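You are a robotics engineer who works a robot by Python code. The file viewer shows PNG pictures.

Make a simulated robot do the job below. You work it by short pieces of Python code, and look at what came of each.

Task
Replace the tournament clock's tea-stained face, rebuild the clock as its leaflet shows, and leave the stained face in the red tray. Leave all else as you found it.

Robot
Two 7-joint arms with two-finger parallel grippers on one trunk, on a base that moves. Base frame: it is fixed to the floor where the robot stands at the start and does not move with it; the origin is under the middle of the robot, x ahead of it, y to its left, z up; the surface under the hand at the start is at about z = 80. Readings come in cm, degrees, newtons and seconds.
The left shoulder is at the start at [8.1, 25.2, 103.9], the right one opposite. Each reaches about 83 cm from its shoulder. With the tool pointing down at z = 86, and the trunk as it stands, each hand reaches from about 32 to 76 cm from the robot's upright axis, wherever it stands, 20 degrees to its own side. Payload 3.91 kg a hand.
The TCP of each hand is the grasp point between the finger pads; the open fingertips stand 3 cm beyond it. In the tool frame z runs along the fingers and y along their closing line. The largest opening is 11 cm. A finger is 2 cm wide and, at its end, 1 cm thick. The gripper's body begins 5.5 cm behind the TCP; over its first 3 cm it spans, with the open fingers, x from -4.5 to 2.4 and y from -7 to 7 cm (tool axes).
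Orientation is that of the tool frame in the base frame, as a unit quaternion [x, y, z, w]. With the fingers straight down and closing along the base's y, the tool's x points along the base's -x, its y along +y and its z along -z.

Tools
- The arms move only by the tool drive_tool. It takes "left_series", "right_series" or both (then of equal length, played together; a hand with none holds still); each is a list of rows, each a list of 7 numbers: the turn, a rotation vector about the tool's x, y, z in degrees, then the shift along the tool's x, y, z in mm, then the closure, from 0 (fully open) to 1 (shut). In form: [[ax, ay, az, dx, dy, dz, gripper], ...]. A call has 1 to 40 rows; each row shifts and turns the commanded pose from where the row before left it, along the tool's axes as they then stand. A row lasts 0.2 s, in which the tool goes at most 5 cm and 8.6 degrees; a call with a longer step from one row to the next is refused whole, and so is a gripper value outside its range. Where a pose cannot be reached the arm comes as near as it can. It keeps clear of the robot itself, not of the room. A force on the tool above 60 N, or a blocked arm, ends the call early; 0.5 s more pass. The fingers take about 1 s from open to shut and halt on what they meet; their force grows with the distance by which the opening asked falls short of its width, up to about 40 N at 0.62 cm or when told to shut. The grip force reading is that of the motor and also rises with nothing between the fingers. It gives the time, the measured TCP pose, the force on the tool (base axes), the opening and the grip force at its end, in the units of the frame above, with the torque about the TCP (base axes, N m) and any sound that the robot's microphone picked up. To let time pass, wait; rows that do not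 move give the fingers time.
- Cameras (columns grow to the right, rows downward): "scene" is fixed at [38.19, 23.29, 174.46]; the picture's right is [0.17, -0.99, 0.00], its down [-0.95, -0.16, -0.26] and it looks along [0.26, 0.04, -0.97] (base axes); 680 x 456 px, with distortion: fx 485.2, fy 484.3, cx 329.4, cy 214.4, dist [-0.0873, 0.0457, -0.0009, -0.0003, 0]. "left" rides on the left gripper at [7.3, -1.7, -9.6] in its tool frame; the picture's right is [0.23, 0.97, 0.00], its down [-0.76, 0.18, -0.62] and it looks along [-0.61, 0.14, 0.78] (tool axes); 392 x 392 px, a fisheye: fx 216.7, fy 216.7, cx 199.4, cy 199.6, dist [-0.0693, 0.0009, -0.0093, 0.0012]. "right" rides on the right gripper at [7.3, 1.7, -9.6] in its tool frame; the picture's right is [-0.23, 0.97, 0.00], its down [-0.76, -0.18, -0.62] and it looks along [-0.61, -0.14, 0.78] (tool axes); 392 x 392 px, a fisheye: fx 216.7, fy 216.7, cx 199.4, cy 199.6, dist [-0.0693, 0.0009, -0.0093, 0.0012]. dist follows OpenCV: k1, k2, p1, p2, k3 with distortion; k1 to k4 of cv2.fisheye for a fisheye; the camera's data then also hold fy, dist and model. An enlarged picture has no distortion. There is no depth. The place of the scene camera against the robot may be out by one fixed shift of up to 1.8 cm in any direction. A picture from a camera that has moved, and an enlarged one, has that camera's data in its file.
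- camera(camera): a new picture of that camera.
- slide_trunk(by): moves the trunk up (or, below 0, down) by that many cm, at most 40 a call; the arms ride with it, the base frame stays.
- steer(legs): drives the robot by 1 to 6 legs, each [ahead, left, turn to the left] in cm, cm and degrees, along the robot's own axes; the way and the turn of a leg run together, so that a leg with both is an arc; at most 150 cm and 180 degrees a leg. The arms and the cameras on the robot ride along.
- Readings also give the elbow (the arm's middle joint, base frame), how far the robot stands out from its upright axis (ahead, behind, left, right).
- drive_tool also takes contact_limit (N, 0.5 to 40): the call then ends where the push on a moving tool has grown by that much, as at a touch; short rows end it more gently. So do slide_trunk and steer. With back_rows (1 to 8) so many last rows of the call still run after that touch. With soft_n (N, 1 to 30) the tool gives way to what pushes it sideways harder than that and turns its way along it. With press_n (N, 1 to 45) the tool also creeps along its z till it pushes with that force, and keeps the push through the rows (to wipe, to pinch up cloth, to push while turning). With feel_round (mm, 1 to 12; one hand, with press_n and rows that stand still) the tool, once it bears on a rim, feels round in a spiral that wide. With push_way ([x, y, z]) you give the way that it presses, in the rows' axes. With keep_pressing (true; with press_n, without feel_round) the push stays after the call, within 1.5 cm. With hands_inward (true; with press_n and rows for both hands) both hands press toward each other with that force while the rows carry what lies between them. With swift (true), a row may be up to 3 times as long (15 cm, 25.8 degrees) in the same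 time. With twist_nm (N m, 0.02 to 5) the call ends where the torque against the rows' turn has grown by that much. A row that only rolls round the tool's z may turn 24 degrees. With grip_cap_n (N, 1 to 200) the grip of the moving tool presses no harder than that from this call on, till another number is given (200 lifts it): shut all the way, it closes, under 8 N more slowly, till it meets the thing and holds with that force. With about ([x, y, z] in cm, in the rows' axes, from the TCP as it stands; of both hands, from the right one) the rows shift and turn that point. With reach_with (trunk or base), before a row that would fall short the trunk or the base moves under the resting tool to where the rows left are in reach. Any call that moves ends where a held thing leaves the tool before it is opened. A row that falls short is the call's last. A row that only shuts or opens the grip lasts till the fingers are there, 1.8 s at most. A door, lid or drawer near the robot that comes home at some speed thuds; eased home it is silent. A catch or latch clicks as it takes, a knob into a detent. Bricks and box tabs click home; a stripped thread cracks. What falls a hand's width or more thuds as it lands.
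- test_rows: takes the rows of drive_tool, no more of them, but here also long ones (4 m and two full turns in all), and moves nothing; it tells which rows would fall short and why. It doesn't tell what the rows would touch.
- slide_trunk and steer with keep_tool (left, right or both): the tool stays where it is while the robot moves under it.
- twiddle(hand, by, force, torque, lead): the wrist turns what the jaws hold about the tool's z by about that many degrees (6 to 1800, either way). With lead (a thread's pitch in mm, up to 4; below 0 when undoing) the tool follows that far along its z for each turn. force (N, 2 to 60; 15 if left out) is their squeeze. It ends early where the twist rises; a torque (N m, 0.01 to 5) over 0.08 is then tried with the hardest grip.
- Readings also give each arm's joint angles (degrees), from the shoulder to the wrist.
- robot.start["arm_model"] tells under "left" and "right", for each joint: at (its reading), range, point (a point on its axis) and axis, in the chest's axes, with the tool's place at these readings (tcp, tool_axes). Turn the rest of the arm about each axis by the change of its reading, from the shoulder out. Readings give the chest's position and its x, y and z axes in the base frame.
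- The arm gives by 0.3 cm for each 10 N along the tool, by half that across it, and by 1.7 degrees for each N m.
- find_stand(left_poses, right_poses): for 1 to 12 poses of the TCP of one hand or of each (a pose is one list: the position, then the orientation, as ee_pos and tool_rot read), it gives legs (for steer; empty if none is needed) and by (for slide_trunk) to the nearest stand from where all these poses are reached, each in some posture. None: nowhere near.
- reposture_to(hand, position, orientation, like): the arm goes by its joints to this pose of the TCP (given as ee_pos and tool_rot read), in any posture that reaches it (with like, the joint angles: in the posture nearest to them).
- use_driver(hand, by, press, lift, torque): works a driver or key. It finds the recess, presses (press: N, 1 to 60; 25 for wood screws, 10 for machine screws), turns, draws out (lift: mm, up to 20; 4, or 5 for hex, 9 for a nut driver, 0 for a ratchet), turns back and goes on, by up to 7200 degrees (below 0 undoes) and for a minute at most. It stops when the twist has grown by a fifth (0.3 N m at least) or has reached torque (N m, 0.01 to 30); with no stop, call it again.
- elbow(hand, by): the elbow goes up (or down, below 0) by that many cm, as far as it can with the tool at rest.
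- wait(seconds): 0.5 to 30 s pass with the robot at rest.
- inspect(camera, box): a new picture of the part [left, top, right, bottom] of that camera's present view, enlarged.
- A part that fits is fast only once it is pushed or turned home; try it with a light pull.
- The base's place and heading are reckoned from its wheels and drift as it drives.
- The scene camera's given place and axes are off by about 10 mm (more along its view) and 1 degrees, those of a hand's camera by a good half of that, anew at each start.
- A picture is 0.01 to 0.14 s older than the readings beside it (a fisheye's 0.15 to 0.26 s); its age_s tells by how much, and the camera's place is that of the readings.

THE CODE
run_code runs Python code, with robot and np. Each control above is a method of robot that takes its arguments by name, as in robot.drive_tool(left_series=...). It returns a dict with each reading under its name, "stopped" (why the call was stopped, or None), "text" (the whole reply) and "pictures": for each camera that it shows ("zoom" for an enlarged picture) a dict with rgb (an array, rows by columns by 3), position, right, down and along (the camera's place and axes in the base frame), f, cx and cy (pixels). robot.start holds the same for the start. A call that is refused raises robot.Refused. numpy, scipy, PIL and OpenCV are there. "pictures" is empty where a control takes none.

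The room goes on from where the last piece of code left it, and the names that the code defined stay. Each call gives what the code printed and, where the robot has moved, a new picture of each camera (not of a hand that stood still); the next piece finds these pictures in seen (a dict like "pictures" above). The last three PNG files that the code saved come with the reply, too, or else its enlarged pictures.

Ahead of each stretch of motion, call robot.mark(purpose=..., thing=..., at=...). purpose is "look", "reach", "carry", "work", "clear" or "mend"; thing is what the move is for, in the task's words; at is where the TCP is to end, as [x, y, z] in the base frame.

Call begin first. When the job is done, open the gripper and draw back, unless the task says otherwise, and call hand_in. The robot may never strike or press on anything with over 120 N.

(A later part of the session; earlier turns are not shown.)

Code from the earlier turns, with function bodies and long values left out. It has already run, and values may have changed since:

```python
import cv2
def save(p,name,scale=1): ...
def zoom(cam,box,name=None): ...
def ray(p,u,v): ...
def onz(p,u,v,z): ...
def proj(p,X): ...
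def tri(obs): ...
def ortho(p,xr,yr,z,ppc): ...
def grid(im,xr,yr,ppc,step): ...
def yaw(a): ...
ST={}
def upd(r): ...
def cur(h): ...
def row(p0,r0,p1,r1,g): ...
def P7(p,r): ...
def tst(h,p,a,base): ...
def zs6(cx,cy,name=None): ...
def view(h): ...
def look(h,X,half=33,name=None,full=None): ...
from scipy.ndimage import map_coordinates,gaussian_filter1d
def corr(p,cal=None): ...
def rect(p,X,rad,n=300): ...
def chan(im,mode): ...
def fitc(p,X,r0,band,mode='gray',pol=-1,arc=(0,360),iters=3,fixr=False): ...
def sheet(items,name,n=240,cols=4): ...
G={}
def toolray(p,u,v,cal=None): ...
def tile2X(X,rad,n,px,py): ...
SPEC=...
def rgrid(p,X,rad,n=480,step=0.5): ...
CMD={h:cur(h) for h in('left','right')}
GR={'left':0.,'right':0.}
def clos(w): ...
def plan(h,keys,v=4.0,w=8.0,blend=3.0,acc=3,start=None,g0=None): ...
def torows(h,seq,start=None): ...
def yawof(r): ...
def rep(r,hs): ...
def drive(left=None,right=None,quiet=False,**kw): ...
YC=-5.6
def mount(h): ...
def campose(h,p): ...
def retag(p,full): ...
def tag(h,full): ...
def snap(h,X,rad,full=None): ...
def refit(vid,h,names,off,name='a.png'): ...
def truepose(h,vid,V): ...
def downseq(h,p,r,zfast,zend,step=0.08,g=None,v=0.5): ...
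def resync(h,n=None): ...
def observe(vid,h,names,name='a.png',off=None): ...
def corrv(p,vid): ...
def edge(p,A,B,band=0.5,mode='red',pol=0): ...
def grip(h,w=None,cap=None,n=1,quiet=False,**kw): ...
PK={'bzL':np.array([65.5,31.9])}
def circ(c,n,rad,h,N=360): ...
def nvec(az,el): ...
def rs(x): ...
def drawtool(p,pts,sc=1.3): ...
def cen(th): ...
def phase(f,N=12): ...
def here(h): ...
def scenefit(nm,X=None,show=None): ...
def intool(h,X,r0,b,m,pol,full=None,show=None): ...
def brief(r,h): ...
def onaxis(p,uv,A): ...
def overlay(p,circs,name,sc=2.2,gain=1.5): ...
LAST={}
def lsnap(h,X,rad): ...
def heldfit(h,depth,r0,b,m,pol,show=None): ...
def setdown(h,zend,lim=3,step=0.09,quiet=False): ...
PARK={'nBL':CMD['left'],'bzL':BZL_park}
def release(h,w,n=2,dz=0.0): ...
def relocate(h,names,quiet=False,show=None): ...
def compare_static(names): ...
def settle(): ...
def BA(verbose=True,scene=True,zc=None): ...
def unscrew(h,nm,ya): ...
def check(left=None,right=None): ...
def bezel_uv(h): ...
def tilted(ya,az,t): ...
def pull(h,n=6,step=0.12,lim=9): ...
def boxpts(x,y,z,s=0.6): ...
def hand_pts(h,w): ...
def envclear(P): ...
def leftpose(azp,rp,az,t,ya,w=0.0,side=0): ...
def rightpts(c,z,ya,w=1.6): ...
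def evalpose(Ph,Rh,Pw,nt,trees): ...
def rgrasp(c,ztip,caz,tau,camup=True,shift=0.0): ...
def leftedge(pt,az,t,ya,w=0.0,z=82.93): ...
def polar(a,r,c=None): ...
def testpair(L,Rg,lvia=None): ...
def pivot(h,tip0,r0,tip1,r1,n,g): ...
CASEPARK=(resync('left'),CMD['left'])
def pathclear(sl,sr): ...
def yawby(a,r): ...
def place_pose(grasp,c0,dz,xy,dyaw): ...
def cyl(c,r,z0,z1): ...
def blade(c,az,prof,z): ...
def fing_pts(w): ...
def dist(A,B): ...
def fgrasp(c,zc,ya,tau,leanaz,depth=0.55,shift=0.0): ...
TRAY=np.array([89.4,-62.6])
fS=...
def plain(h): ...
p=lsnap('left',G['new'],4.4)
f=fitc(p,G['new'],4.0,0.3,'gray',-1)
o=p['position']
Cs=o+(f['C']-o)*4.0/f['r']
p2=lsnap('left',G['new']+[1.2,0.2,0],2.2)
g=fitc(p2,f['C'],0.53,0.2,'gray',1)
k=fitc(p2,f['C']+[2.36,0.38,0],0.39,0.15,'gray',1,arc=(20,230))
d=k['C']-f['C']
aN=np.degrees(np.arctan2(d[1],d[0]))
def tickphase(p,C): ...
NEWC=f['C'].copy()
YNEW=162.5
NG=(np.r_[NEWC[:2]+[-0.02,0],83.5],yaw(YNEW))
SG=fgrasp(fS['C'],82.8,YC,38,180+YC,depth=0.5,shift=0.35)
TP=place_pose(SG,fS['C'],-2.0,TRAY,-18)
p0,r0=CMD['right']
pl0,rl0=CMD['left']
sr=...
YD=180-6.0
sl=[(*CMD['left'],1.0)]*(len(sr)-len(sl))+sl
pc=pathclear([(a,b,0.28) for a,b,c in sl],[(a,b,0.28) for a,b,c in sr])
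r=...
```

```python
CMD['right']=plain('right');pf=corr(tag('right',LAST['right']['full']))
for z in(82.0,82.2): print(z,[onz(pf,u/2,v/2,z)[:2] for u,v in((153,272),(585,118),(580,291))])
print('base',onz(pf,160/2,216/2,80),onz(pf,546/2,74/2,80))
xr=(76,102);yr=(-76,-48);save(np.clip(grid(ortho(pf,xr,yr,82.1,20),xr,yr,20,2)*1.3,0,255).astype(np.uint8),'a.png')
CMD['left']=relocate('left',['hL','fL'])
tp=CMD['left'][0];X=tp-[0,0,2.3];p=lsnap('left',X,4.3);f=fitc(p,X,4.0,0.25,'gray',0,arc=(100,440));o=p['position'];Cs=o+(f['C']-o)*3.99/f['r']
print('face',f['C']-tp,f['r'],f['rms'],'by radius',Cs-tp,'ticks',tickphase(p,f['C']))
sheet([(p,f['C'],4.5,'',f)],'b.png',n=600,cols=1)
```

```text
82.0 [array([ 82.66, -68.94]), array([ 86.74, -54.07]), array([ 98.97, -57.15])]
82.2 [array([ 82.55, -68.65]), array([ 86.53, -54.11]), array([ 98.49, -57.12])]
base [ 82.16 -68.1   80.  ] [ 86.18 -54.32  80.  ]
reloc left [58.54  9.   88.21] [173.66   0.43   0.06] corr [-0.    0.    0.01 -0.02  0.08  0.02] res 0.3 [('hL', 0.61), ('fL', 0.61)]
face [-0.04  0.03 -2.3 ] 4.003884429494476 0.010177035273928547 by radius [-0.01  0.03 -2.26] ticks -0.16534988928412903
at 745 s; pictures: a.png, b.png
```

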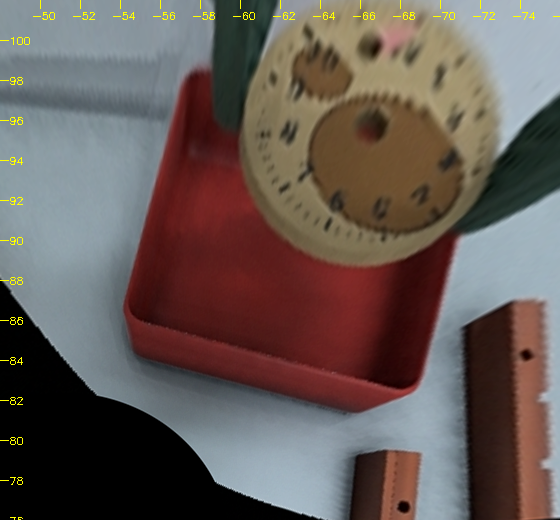

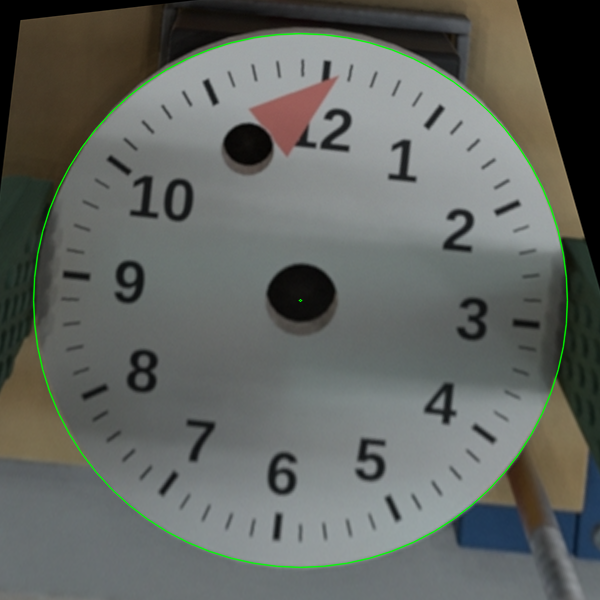

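```python
TRAY=np.array([89.75,-62.75]);TP=place_pose(SG,fS['C'],-1.8,TRAY,-18)
sr=plan('right',[(TP[0]+[0,0,2.6],TP[1],None),(TP[0]+[0,0,0.5],TP[1],None)],v=0.5,acc=0,blend=1)
RD=yaw(173.7);FD=np.r_[G['hR'][:2]+[0.02,-0.03],86.0]
sl=plan('left',[(np.r_[FD[:2],87.6],RD,None),(FD,RD,None)],v=0.3,acc=0,blend=0.3)
if check(left=sl,right=sr):
    r=drive(left=sl,right=sr,contact_limit=3)
    if not r['stopped']:
        r=setdown('right',TP[0][2]-0.7,lim=2.5,step=0.1);print(TP[0])
    CMD['left']=relocate('left',['hL','fL'])
    p=lsnap('left',np.r_[G['hR'][:2]+[1.1,0.4],83.7],2.0)
    h=G['hR'];f_=G['fR']
    overlay(p,[([*h[:2],84.45],.1,(0,255,0)),([*h[:2],83.65],.28,(255,0,0)),([*h[:2],83.72],.53,(0,255,255)),([*f_[:2],83.72],.39,(0,255,255)),([*f_[:2],83.6],.1,(0,255,0))],'b.png',sc=2.2,gain=1.2)
    save(view('right'),'a.png',2)
```

```text
test: every row is in reach
left pos [58.69  8.7  86.03] yaw/tilt [173.7   -0.01   0.11] meas-cmd [ 0.16 -0.14  0.03] [ 0.11 -0.01 -0.  ] F [-0.3, 0.1, -0.3] T [0.02, 0.01, -0.03] w 7.89 gf 11.4 elb [56.87, 39.27, 101.32]
right pos [ 88.52 -62.29  83.74] yaw/tilt [-29.13 -34.23 -17.56] meas-cmd [-0.07 -0.05  0.05] [-0.12  0.08 -0.14] F [-0.3, 0.4, 0.5] T [0.01, -0.01, 0.01] w 7.89 gf 10.6 elb [49.4, -46.65, 102.83]
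t 746.8 stopped: None out [75.6, 31.5, 43.5, 69.8] ["left joints allow a turn about the tool's z of: [250.0, -80.0]", "right joints allow a turn about the tool's z of: [340.0, 0.0]"]
right pos [ 88.59 -62.25  83.4 ] yaw/tilt [-29.13 -34.23 -17.56] meas-cmd [-0.   -0.01  0.91] [-0.12  0.08 -0.14] F [0.1, 0.2, 0.2] T [0.05, -0.02, 0.0] w 7.89 gf 10.7 elb [49.34, -46.53, 102.36]
t 749.0 stopped: stopped in row 9 (right hand): the force on the tool changed by as much as was asked; the commanded pose now lies on the row's line, as far along as the tool got out [75.5, 31.5, 43.6, 69.7] ["right joints allow a turn about the tool's z of: [340.0, 0.0]", "stopped in row 9 (right hand): the force on the tool changed by as much as was asked; the commanded pose now lies on the row's line, as far along as the tool got"]
touch at [ 88.59 -62.26  83.37]
[ 88.59 -62.24  83.19]
reloc left [58.58  8.75 85.95] [173.69  -0.15   0.11] corr [ 0.   -0.    0.03  0.11  0.04  0.06] res 0.1 [('hL', 0.61), ('fL', 0.61)]
at 749 s; pictures: scene, right, left, b.png, a.png
```

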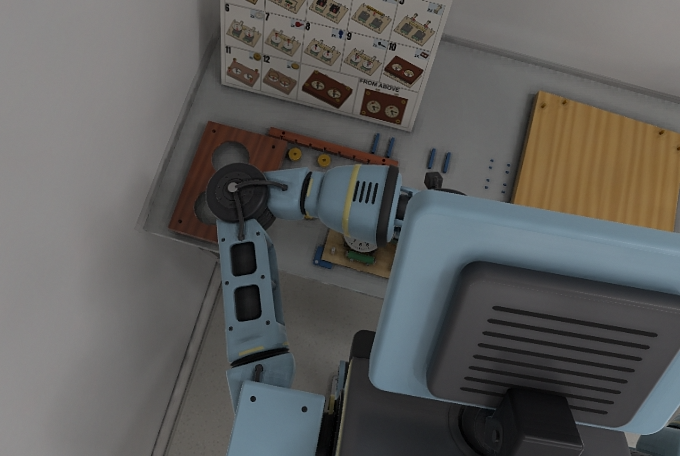

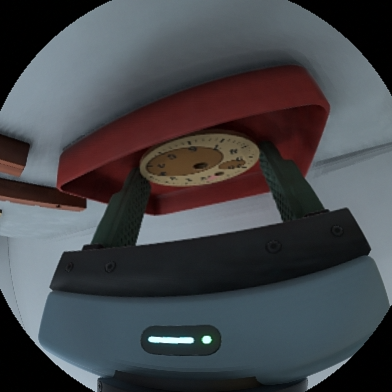

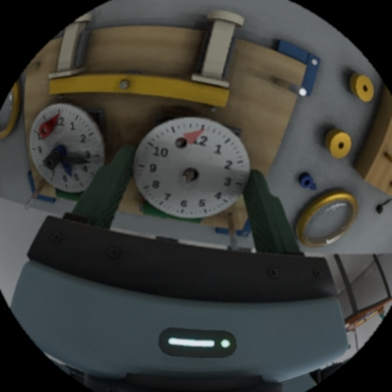

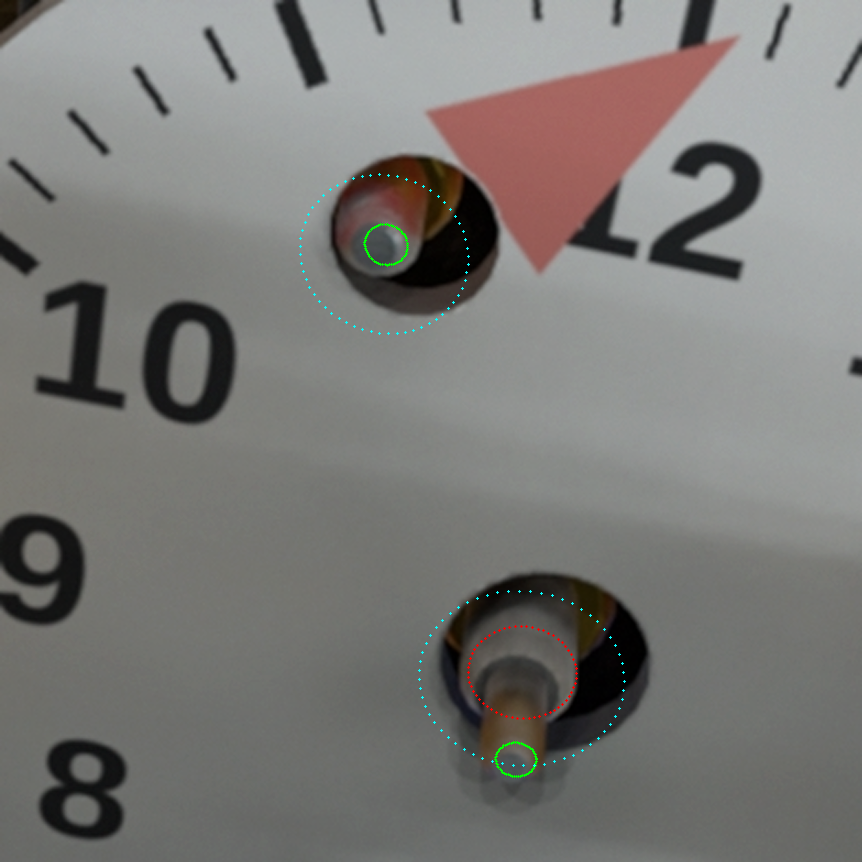

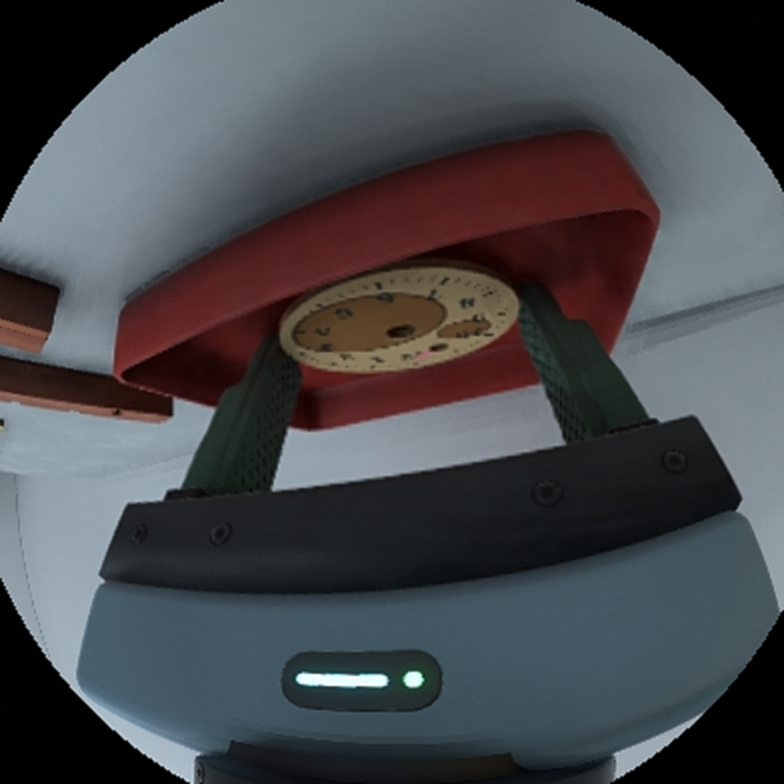

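```python
import inspect as _i
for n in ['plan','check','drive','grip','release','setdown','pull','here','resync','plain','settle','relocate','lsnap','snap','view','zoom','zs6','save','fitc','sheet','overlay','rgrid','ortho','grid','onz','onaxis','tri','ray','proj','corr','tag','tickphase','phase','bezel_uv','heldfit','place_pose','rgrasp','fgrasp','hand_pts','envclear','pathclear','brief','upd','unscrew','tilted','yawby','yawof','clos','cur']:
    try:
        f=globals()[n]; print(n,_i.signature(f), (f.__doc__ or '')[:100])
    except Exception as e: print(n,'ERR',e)
print(CMD); print(GR); print(cur('left')); print(cur('right')); print(PK); print(PARK); print(SPEC)
print({k:np.round(v,2) for k,v in G.items()})
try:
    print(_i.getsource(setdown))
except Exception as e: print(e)
```

```text
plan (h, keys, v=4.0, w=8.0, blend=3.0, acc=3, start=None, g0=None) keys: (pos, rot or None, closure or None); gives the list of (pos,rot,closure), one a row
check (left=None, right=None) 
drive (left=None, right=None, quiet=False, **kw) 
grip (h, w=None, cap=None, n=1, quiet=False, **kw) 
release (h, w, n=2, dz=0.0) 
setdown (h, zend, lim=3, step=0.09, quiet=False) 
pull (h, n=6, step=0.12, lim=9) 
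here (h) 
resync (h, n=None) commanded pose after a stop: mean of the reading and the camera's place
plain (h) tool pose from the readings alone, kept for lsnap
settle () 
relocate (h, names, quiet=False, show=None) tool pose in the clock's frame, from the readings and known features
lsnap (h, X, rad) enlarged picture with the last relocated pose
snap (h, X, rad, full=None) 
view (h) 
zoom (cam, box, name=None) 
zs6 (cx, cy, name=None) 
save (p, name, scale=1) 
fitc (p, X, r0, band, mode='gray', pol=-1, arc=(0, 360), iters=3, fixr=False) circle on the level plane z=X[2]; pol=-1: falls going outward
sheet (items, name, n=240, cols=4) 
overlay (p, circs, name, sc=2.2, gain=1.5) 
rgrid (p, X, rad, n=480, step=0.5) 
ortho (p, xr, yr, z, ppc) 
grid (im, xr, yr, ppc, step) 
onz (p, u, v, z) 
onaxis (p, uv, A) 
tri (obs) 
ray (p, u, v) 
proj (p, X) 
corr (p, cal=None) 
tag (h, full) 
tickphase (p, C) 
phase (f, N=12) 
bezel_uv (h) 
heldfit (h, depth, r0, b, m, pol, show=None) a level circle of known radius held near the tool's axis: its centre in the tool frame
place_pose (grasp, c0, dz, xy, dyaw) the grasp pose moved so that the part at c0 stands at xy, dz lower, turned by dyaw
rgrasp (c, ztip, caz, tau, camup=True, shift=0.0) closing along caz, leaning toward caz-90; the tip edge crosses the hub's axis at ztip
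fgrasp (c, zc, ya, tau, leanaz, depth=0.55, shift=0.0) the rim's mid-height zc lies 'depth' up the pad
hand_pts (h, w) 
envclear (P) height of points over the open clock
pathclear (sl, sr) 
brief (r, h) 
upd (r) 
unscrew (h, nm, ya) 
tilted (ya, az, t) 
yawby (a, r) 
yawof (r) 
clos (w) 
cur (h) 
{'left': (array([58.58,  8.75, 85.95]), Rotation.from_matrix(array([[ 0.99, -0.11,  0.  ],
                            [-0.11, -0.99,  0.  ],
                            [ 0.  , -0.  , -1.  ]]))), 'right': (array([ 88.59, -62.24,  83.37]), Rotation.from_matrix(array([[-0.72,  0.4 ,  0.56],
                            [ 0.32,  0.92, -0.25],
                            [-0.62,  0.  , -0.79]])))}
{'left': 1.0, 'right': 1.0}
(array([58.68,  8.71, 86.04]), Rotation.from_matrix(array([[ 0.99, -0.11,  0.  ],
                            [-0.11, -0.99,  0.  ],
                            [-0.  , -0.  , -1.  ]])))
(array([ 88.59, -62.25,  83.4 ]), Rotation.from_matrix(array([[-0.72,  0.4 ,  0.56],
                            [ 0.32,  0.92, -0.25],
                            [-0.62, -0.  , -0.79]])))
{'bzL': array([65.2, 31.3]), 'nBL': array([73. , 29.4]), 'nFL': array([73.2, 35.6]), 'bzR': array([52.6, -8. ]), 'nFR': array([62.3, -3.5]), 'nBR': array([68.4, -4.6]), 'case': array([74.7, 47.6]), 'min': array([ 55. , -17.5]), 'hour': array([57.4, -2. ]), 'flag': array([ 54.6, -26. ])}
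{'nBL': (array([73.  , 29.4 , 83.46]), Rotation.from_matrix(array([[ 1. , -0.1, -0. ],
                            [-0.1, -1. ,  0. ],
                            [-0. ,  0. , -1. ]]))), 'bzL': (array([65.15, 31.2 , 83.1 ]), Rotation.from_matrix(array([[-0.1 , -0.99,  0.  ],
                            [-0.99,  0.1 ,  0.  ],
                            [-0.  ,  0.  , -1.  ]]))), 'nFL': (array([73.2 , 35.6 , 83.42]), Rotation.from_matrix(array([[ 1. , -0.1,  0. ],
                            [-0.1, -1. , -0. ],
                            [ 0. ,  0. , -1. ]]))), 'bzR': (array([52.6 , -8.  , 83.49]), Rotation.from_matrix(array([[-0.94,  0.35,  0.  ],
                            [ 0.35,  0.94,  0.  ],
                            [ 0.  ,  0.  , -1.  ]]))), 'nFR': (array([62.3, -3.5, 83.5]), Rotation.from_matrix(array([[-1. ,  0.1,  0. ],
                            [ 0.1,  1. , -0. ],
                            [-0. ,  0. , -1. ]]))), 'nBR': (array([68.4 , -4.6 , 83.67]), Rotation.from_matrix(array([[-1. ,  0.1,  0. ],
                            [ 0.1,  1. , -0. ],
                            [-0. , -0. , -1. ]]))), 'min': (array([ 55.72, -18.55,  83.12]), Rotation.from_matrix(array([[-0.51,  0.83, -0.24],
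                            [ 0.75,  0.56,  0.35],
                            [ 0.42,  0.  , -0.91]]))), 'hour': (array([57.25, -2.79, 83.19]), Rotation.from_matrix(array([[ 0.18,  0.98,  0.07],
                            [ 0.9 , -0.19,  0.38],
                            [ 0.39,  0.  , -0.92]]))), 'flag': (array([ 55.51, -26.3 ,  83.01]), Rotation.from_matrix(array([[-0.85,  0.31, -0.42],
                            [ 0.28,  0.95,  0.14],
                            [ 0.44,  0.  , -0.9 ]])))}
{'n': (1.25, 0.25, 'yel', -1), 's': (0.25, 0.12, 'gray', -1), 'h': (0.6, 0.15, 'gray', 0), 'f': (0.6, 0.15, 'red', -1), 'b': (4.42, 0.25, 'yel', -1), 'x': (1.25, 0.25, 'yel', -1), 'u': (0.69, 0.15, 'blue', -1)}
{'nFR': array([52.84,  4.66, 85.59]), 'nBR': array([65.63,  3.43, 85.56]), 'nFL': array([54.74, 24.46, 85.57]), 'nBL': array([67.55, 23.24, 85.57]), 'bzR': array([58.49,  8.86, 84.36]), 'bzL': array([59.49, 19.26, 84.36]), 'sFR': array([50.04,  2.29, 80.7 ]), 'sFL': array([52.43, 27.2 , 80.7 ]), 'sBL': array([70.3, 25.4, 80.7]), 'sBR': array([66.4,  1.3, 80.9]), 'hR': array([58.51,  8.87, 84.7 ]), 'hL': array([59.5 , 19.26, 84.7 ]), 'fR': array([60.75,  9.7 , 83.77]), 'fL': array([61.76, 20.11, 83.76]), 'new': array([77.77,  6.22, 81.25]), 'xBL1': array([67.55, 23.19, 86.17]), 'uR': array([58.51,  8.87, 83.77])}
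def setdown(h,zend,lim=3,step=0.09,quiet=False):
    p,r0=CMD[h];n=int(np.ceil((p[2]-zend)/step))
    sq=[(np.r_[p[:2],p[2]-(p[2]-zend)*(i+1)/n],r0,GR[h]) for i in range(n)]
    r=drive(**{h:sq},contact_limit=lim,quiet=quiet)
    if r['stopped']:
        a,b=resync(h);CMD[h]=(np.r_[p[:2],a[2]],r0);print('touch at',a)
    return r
at 749 s; pictures: none, as the robot has not moved
```

```python
pl=view('left');pr_=view('right');ps=view('scene')
save(np.hstack([pl['rgb'],pr_['rgb']]),'a.png',2)
save(ps['rgb'],'b.png',1.5)
P=relocate('left',['hL','fL'])
p=lsnap('left',np.r_[59.5,9.2,83.7],2.6)
save(p['rgb'],'c.png',1.5)
```

```text
reloc left [58.58  8.75 85.94] [173.68  -0.15   0.11] corr [-0.    0.    0.02  0.1   0.05  0.05] res 0.1 [('hL', 0.61), ('fL', 0.61)]
at 749 s; pictures: a.png, b.png, c.png
```

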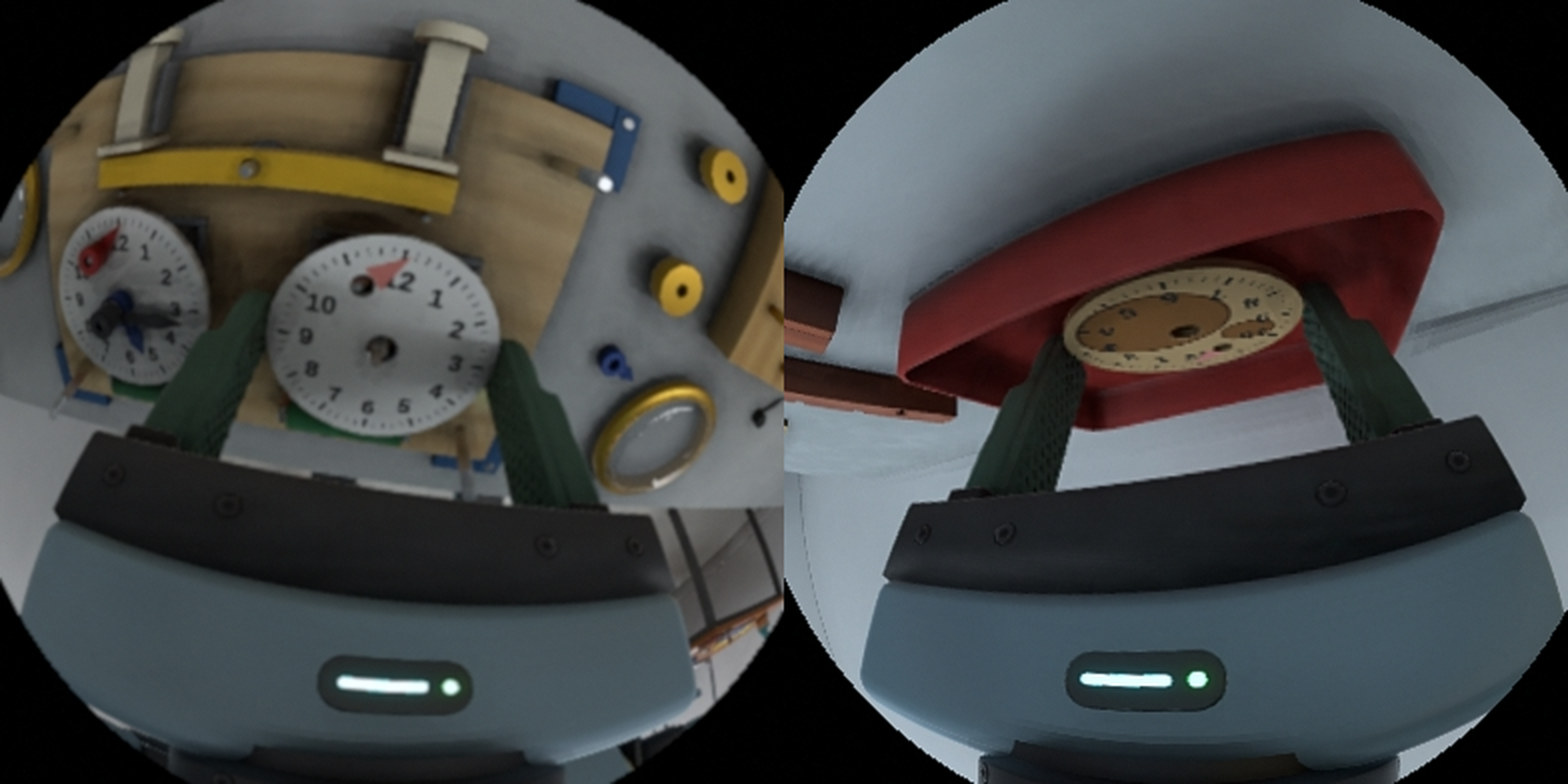

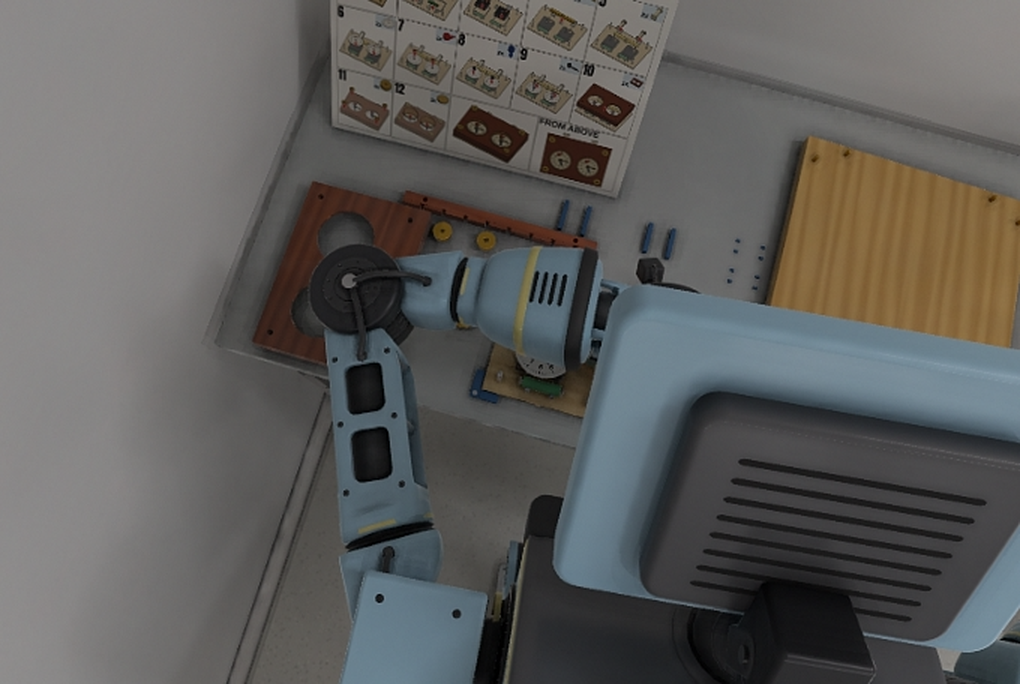

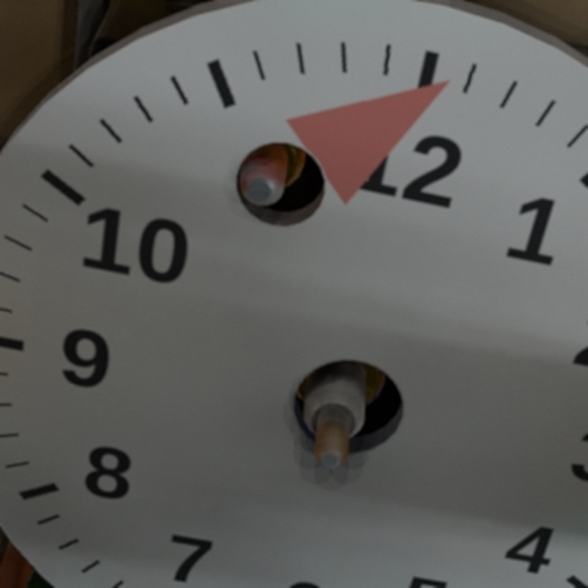

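```python
robot.mark(purpose='carry',thing='new face',at=[58.52,8.86,85.2])
r0=CMD['left'][1]
sl=[(np.array([58.52,8.86,85.88]),r0,1.0)]
sr=[(CMD['right'][0],CMD['right'][1],clos(9.0))]
r=drive(left=sl,right=sr)
r=setdown('left',85.15,lim=2.5)
settle()
print(ST['left_mean force'],ST['left_gripper_width'],ST['right_gripper_width'])
P=relocate('left',['hL','fL'])
p=lsnap('left',np.r_[59.0,9.0,82.93],4.3)
save(p['rgb'],'c.png',2)
save(view('right')['rgb'],'a.png',2)
```

```text
left pos [58.43  8.78 85.87] yaw/tilt [173.7   -0.01   0.11] meas-cmd [-0.09 -0.08 -0.01] [0.   0.15 0.01] F [0.7, -0.1, -0.6] T [-0.01, 0.04, 0.02] w 7.89 gf 11.4 elb [56.94, 39.22, 101.07]
right pos [ 88.58 -62.24  83.4 ] yaw/tilt [-29.13 -34.23 -17.56] meas-cmd [-0.01  0.    0.03] [-0.12  0.08 -0.14] F [0.2, -0.9, 0.7] T [0.01, -0.02, 0.03] w 8.96 gf 0.0 elb [49.29, -46.68, 102.43]
t 749.7 stopped: None out [75.7, 31.5, 43.7, 70.1] ["left joints allow a turn about the tool's z of: [250.0, -80.0]", "right joints allow a turn about the tool's z of: [340.0, 0.0]"]
left pos [58.61  8.89 85.39] yaw/tilt [173.7   -0.01   0.11] meas-cmd [0.09 0.03 0.24] [0.   0.15 0.01] F [-1.3, -0.5, 0.3] T [0.01, 0.0, 0.03] w 7.89 gf 11.0 elb [56.46, 39.41, 100.53]
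t 752.0 stopped: stopped in row 9 (left hand): the force on the tool changed by as much as was asked; the commanded pose now lies on the row's line, as far along as the tool got out [75.8, 31.5, 43.7, 70.1] ["left joints allow a turn about the tool's z of: [250.0, -80.0]", "stopped in row 9 (left hand): the force on the tool changed by as much as was asked; the commanded pose now lies on the row's line, as far along as the tool got"]
touch at [58.55  8.92 85.33]
[-0.29, -0.09, 0.0] 7.89 8.96
reloc left [58.54  8.94 85.32] [173.7   -0.18   0.14] corr [ 0.   -0.    0.03  0.05 -0.02  0.04] res 0.0 [('hL', 0.61), ('fL', 0.61)]
at 753 s; pictures: scene, right, left, c.png, a.png
```

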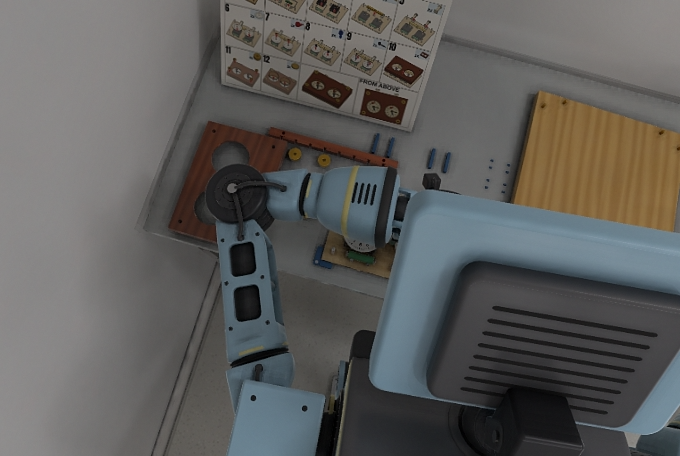

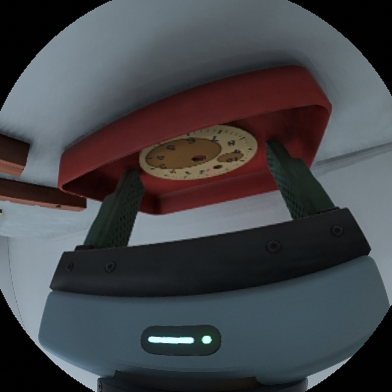

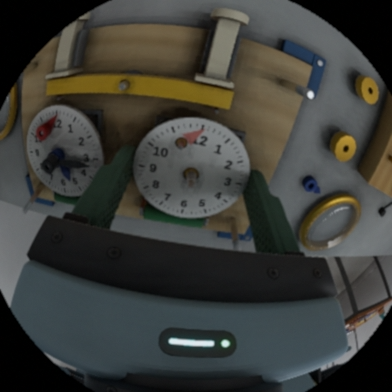

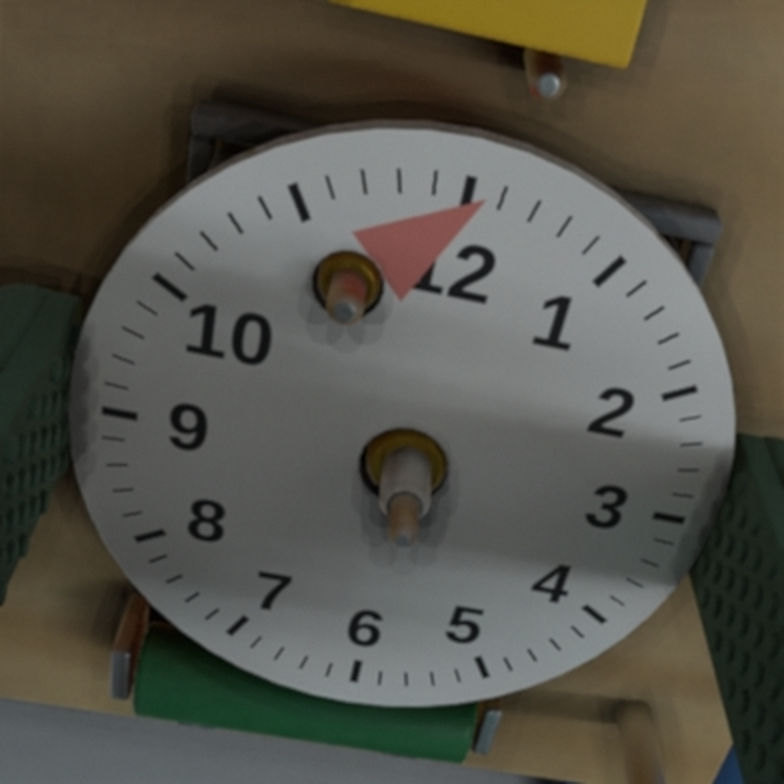

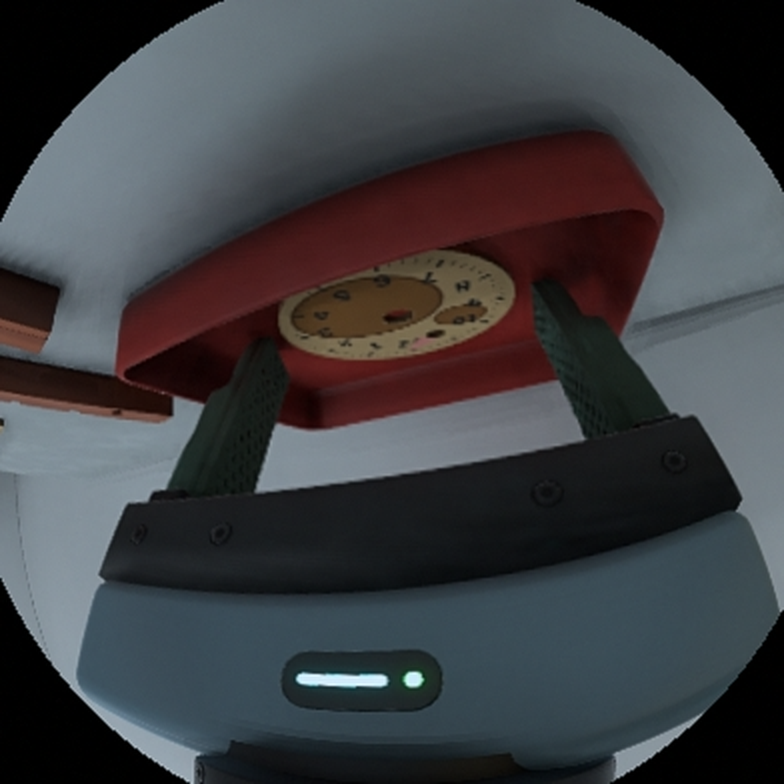

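```python
CMD['left']=P
robot.mark(purpose='clear',thing='new face',at=[58.6,9.0,89.5])
release('left',9.0)
pL,rL=CMD['left'];pR,rR=CMD['right']
sl=plan('left',[(pL+[0,0,1.5],None,None),(np.array([59.2,10.0,90.0]),None,None)],v=2.0,acc=2,blend=1)
sr=plan('right',[(pR+[-0.2,0.1,2.5],None,None),(pR+[-2.5,1.3,7.0],None,None)],v=2.5,acc=2,blend=1.5)
print(check(left=sl,right=sr))
r=drive(left=sl,right=sr)
settle()
P=relocate('left',['hL','fL','sFR','sFL'] if False else ['hL','fL'])
for nm in ['hR','hL']:
    X=np.r_[G[nm][:2],82.93];p=lsnap('left',X,4.8);f=fitc(p,X,4.0,0.25,'gray',-1);print(nm,f['C'],f['r'],f['rms'])
    save(p['rgb'],'c_%s.png'%nm,1.6)
save(view('right')['rgb'],'a.png',2)
```

```text
test: every row is in reach
True
left pos [59.13  9.95 90.13] yaw/tilt [173.7   -0.01   0.11] meas-cmd [-0.07 -0.05  0.13] [-0.02  0.17  0.  ] F [-0.1, -0.1, 0.1] T [-0.02, 0.01, 0.0] w 8.98 gf 0.0 elb [56.57, 40.04, 103.83]
right pos [ 85.98 -60.85  90.36] yaw/tilt [-29.13 -34.23 -17.56] meas-cmd [-0.11  0.09 -0.01] [-0.12  0.08 -0.14] F [-0.5, 0.1, 0.1] T [-0.02, -0.03, -0.01] w 8.96 gf 0.0 elb [45.42, -50.43, 106.3]
t 754.6 stopped: None out [73.2, 31.6, 44.7, 68.8] ["left joints allow a turn about the tool's z of: [250.0, -90.0]", "right joints allow a turn about the tool's z of: [330.0, -10.0]"]
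reloc left [59.22  9.95 90.14] [173.73  -0.11   0.06] corr [-0.   -0.    0.    0.05 -0.   -0.03] res 0.3 [('hL', 0.61), ('fL', 0.61)]
hR [58.47  8.93 82.93] 4.03132395525404 0.003549606536854988
hL [59.5  19.25 82.93] 4.030530587671256 0.005638383645522715
at 755 s; pictures: scene, right, left, c_hR.png, c_hL.png, a.png
```

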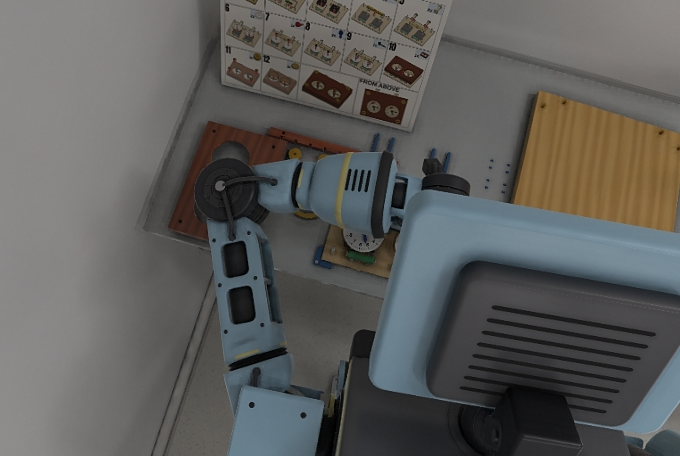

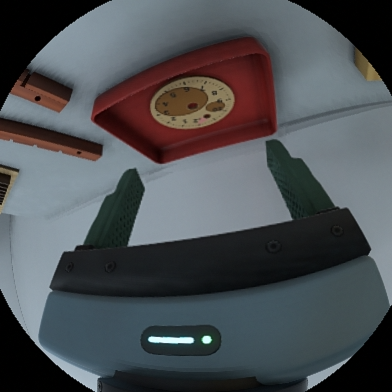

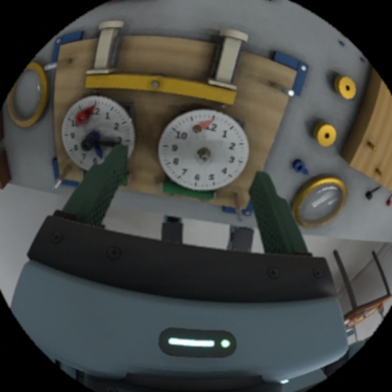

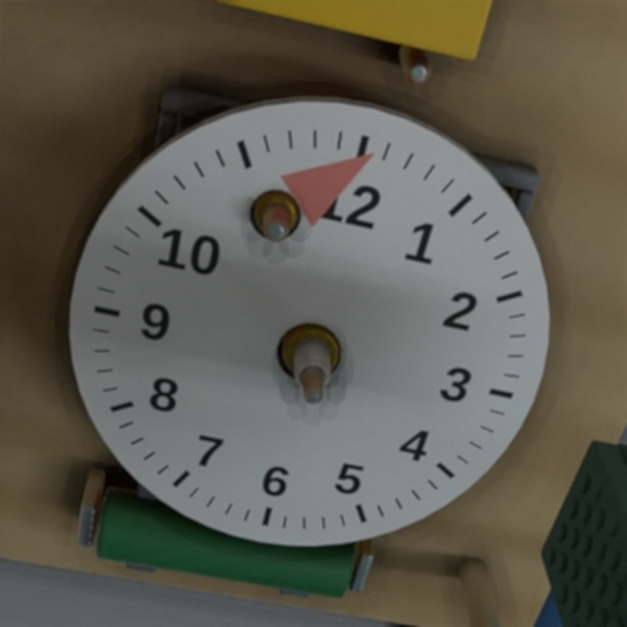

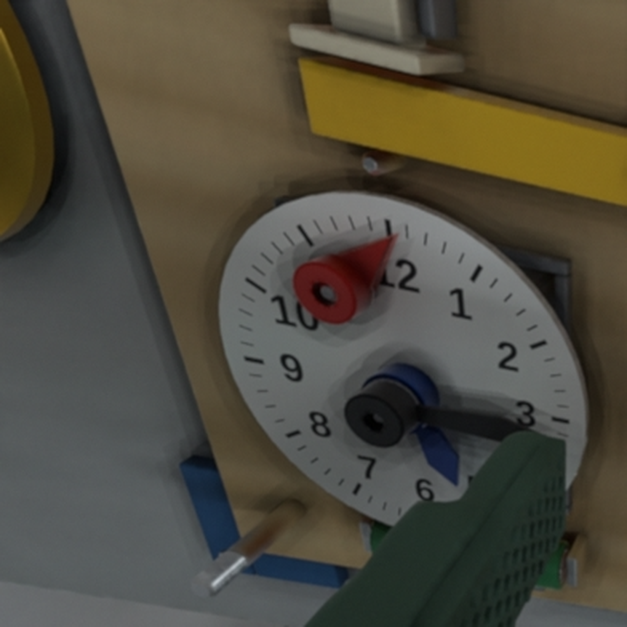

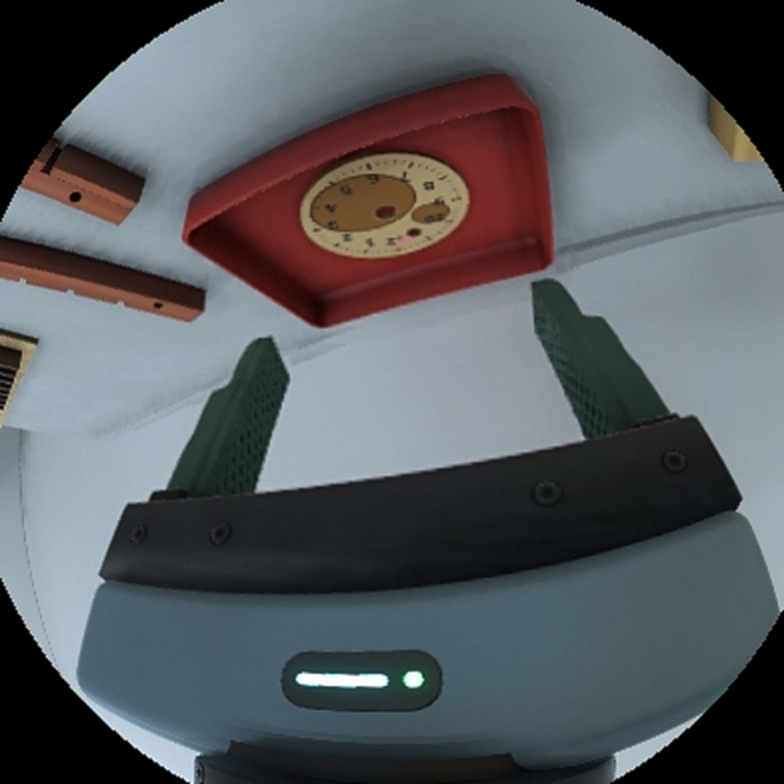

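```python
CMD['left']=P
ims=[]
for X,rad in[((57.4,-2.0,80.5),2.6),((55,-17.5,80.5),3.6),((54.4,-25.9,80.5),3)]:
    try:
        p=lsnap('left',np.array(X),rad);ims.append(rgrid(p,np.array(X),rad,n=420,step=1))
    except Exception as e: print(e)
save(np.hstack(ims),'c.png')
R1=yaw(21.9)
sr=plan('right',[(np.array([72,-42,92.]),None,None),(np.array([54.4,-25.9,87.5]),R1,clos(2.6))],v=4,blend=8)
sr=plan('right',[(np.array([54.4,-25.9,88.0]),R1,clos(2.6))],v=4,blend=8)
print(len(sr),check(right=sr+plan('right',[(np.array([54.4,-25.9,83.2]),None,None)],start=sr[-1][:2])))
print(ST['right_joints'] if 'right_joints' in ST else [k for k in ST if 'right' in k])
```

```text
test: every row is in reach
15 True
['right_ee_pos', 'right_tool_rot', 'right_ft_force', 'right_torque', 'right_gripper_width', 'right_grip_force', 'right_joint angles', 'right_elbow', 'right_mean force', "right joints allow a turn about the tool's z of", 'stopped in row 10 (right hand)', 'stopped in row 11 (right hand)', 'stopped in row 12 (right hand)', 'stopped in row 7 (right hand)', 'the right tool went since the first touch', 'stopped in row 13 (right hand)', 'stopped in row 5 (right hand)', 'stopped in row 9 (right hand)']
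at 755 s; pictures: scene, c.png
```

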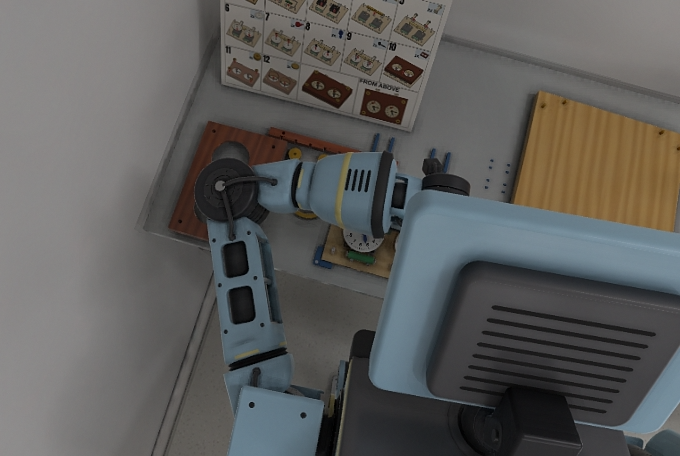

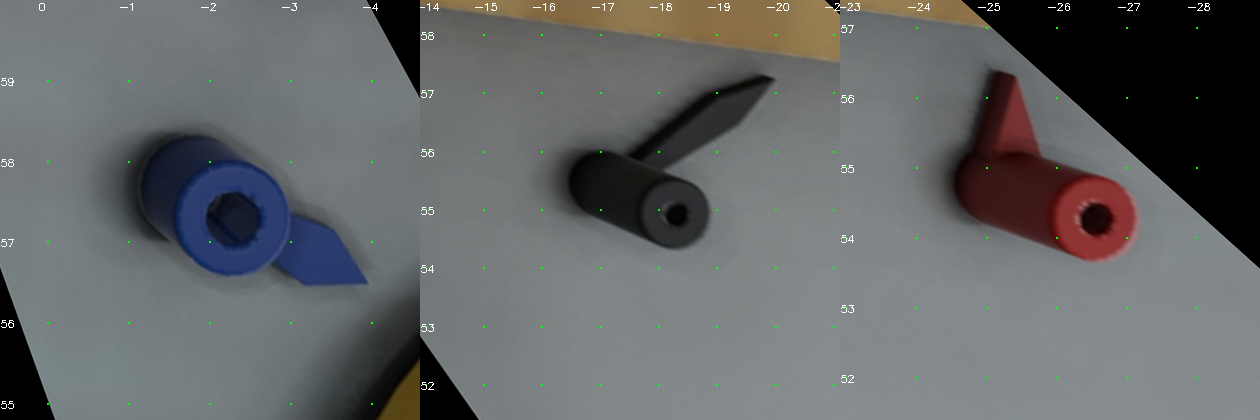

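```python
print(CASEPARK)
robot.mark(purpose='reach',thing='flag',at=[54.5,-25.8,86.0])
sr=plan('right',[(np.array([57.5,-29.0,89.5]),R1,clos(2.6)),(np.array([54.5,-25.8,86.0]),R1,clos(2.6))],v=4,blend=6)
sl=plan('left',[(np.array([68.,23.,91.5]),yaw(150),None),(np.array([74.8,45.0,91.5]),yaw(88),clos(4.2)),(np.array([74.8,47.4,89.0]),yaw(84.4),clos(4.2))],v=4,blend=[8,3])
print(len(sl),len(sr))
if check(left=sl,right=sr):
    r=drive(left=sl,right=sr)
    settle()
    P=plain('right');print(P[0],yawof(P[1]))
    X=np.array([54.5,-25.8,80.82]);p=lsnap('right',X,2.0)
    f=fitc(p,X,0.6,0.3,'red',-1);f=fitc(p,f['C'],0.6,0.15,'red',-1);print(f['C'],f['r'],f['rms'])
    save(np.hstack([cv2.resize(p['rgb'],(560,560)),rgrid(p,np.r_[X[:2],80.13],2.0,n=560)]),'c.png')
```

```text
((array([74.74, 47.41, 85.24]), Rotation.from_matrix(array([[-0.1, -1. , -0. ],
                            [-1. ,  0.1,  0. ],
                            [ 0. ,  0. , -1. ]]))), (array([74.7, 47.6, 85.1]), Rotation.from_matrix(array([[-0.1, -1. , -0. ],
                            [-1. ,  0.1, -0. ],
                            [ 0. ,  0. , -1. ]]))))
16 16
test: every row is in reach
left pos [74.56 47.26 88.94] yaw/tilt [84.32  0.16  0.01] meas-cmd [-0.24 -0.14 -0.06] [ 0.01  0.16 -0.08] F [-0.5, -1.0, 0.7] T [0.01, -0.03, 0.01] w 5.09 gf 0.0 elb [45.15, 54.12, 103.31]
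right pos [ 54.33 -25.73  85.99] yaw/tilt [22.01 -0.16 -0.2 ] meas-cmd [-0.17  0.07 -0.01] [-0.2  -0.16  0.11] F [0.4, 0.6, 0.0] T [-0.02, 0.02, 0.03] w 3.59 gf 0.1 elb [40.41, -52.92, 107.51]
t 758.9 stopped: None out [62.9, 31.5, 59.2, 61.6] ["left joints allow a turn about the tool's z of: [90.0, -250.0]", "right joints allow a turn about the tool's z of: [300.0, -30.0]"]
[ 54.4  -25.7   85.88] [22.02 -0.15 -0.24]
[ 54.3  -25.92  80.82] 0.5993907379651195 0.004096488378026619
at 760 s; pictures: scene, right, left, c.png
```

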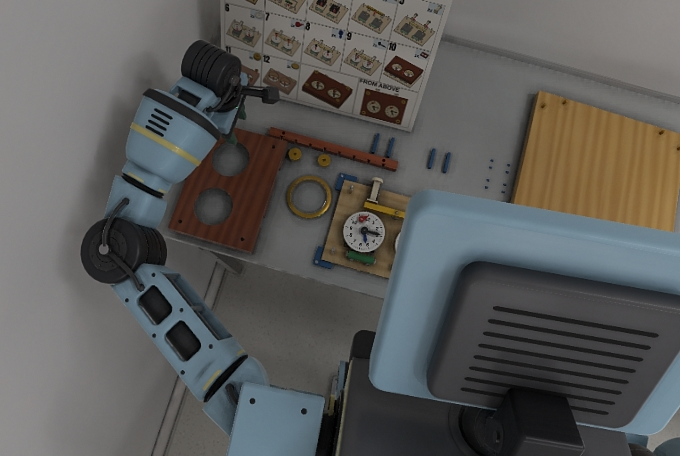

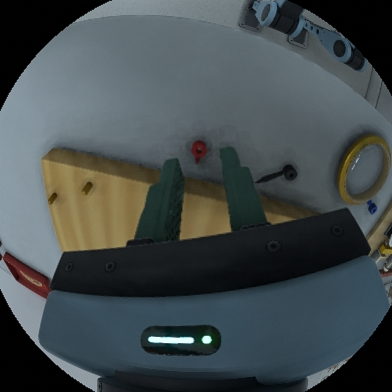

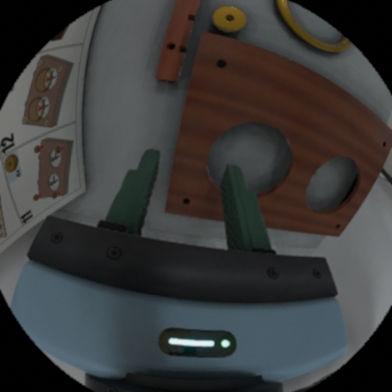

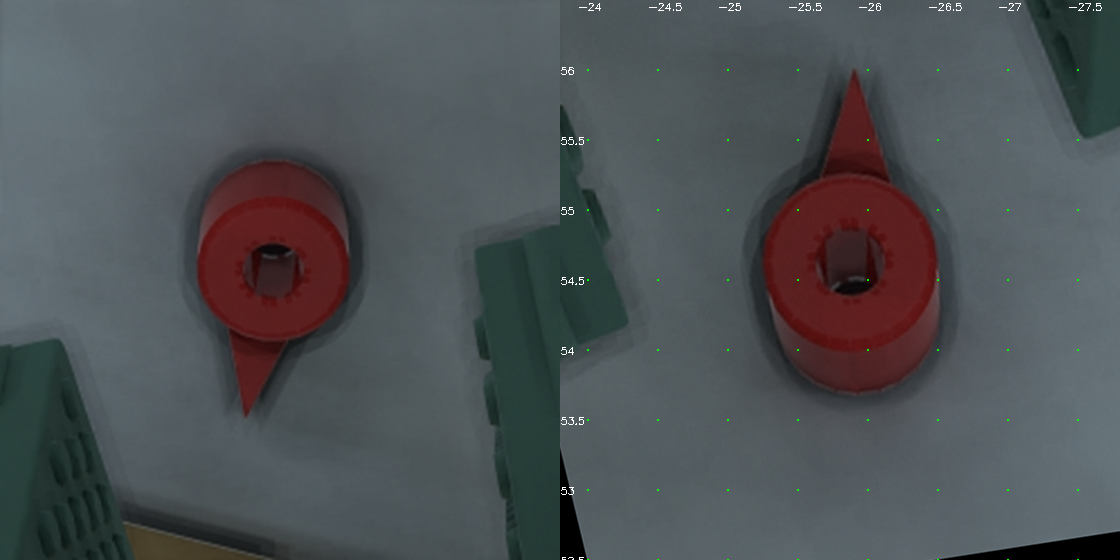

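```python
CMD['right']=P;GR['right']=clos(2.6)
FLAG0=f['C'].copy()
robot.mark(purpose='reach',thing='flag',at=[54.3,-25.92,83.22])
sq=plan('right',[(np.array([54.3,-25.92,84.6]),yaw(22.0),clos(2.2)),(np.array([54.3,-25.92,83.22]),yaw(22.0),clos(2.2))],v=1.2,acc=2,blend=0.7)
r=drive(right=sq);settle()
P=plain('right');print(P[0],yawof(P[1]))
p=lsnap('right',FLAG0,2.0);f=fitc(p,FLAG0,0.6,0.15,'red',-1);print(f['C'],f['r'],f['rms'],'rel',P[1].inv().apply(f['C']-P[0]))
save(cv2.resize(p['rgb'],(700,700)),'c.png')
```

```text
right pos [ 54.38 -25.94  83.32] yaw/tilt [22.01  0.02  0.11] meas-cmd [ 0.08 -0.02  0.1 ] [0.11 0.02 0.01] F [-0.5, 0.1, 1.3] T [-0.04, -0.02, 0.0] w 2.17 gf 0.1 elb [40.28, -53.25, 107.24]
t 761.3 stopped: None out [62.9, 31.6, 59.2, 61.8] ["right joints allow a turn about the tool's z of: [300.0, -30.0]"]
[ 54.46 -25.98  83.26] [22.01  0.05  0.21]
[ 54.29 -25.93  80.82] 0.6029865242518136 0.004527844965173722 rel [0.14 0.09 2.44]
at 762 s; pictures: scene, right, c.png
```

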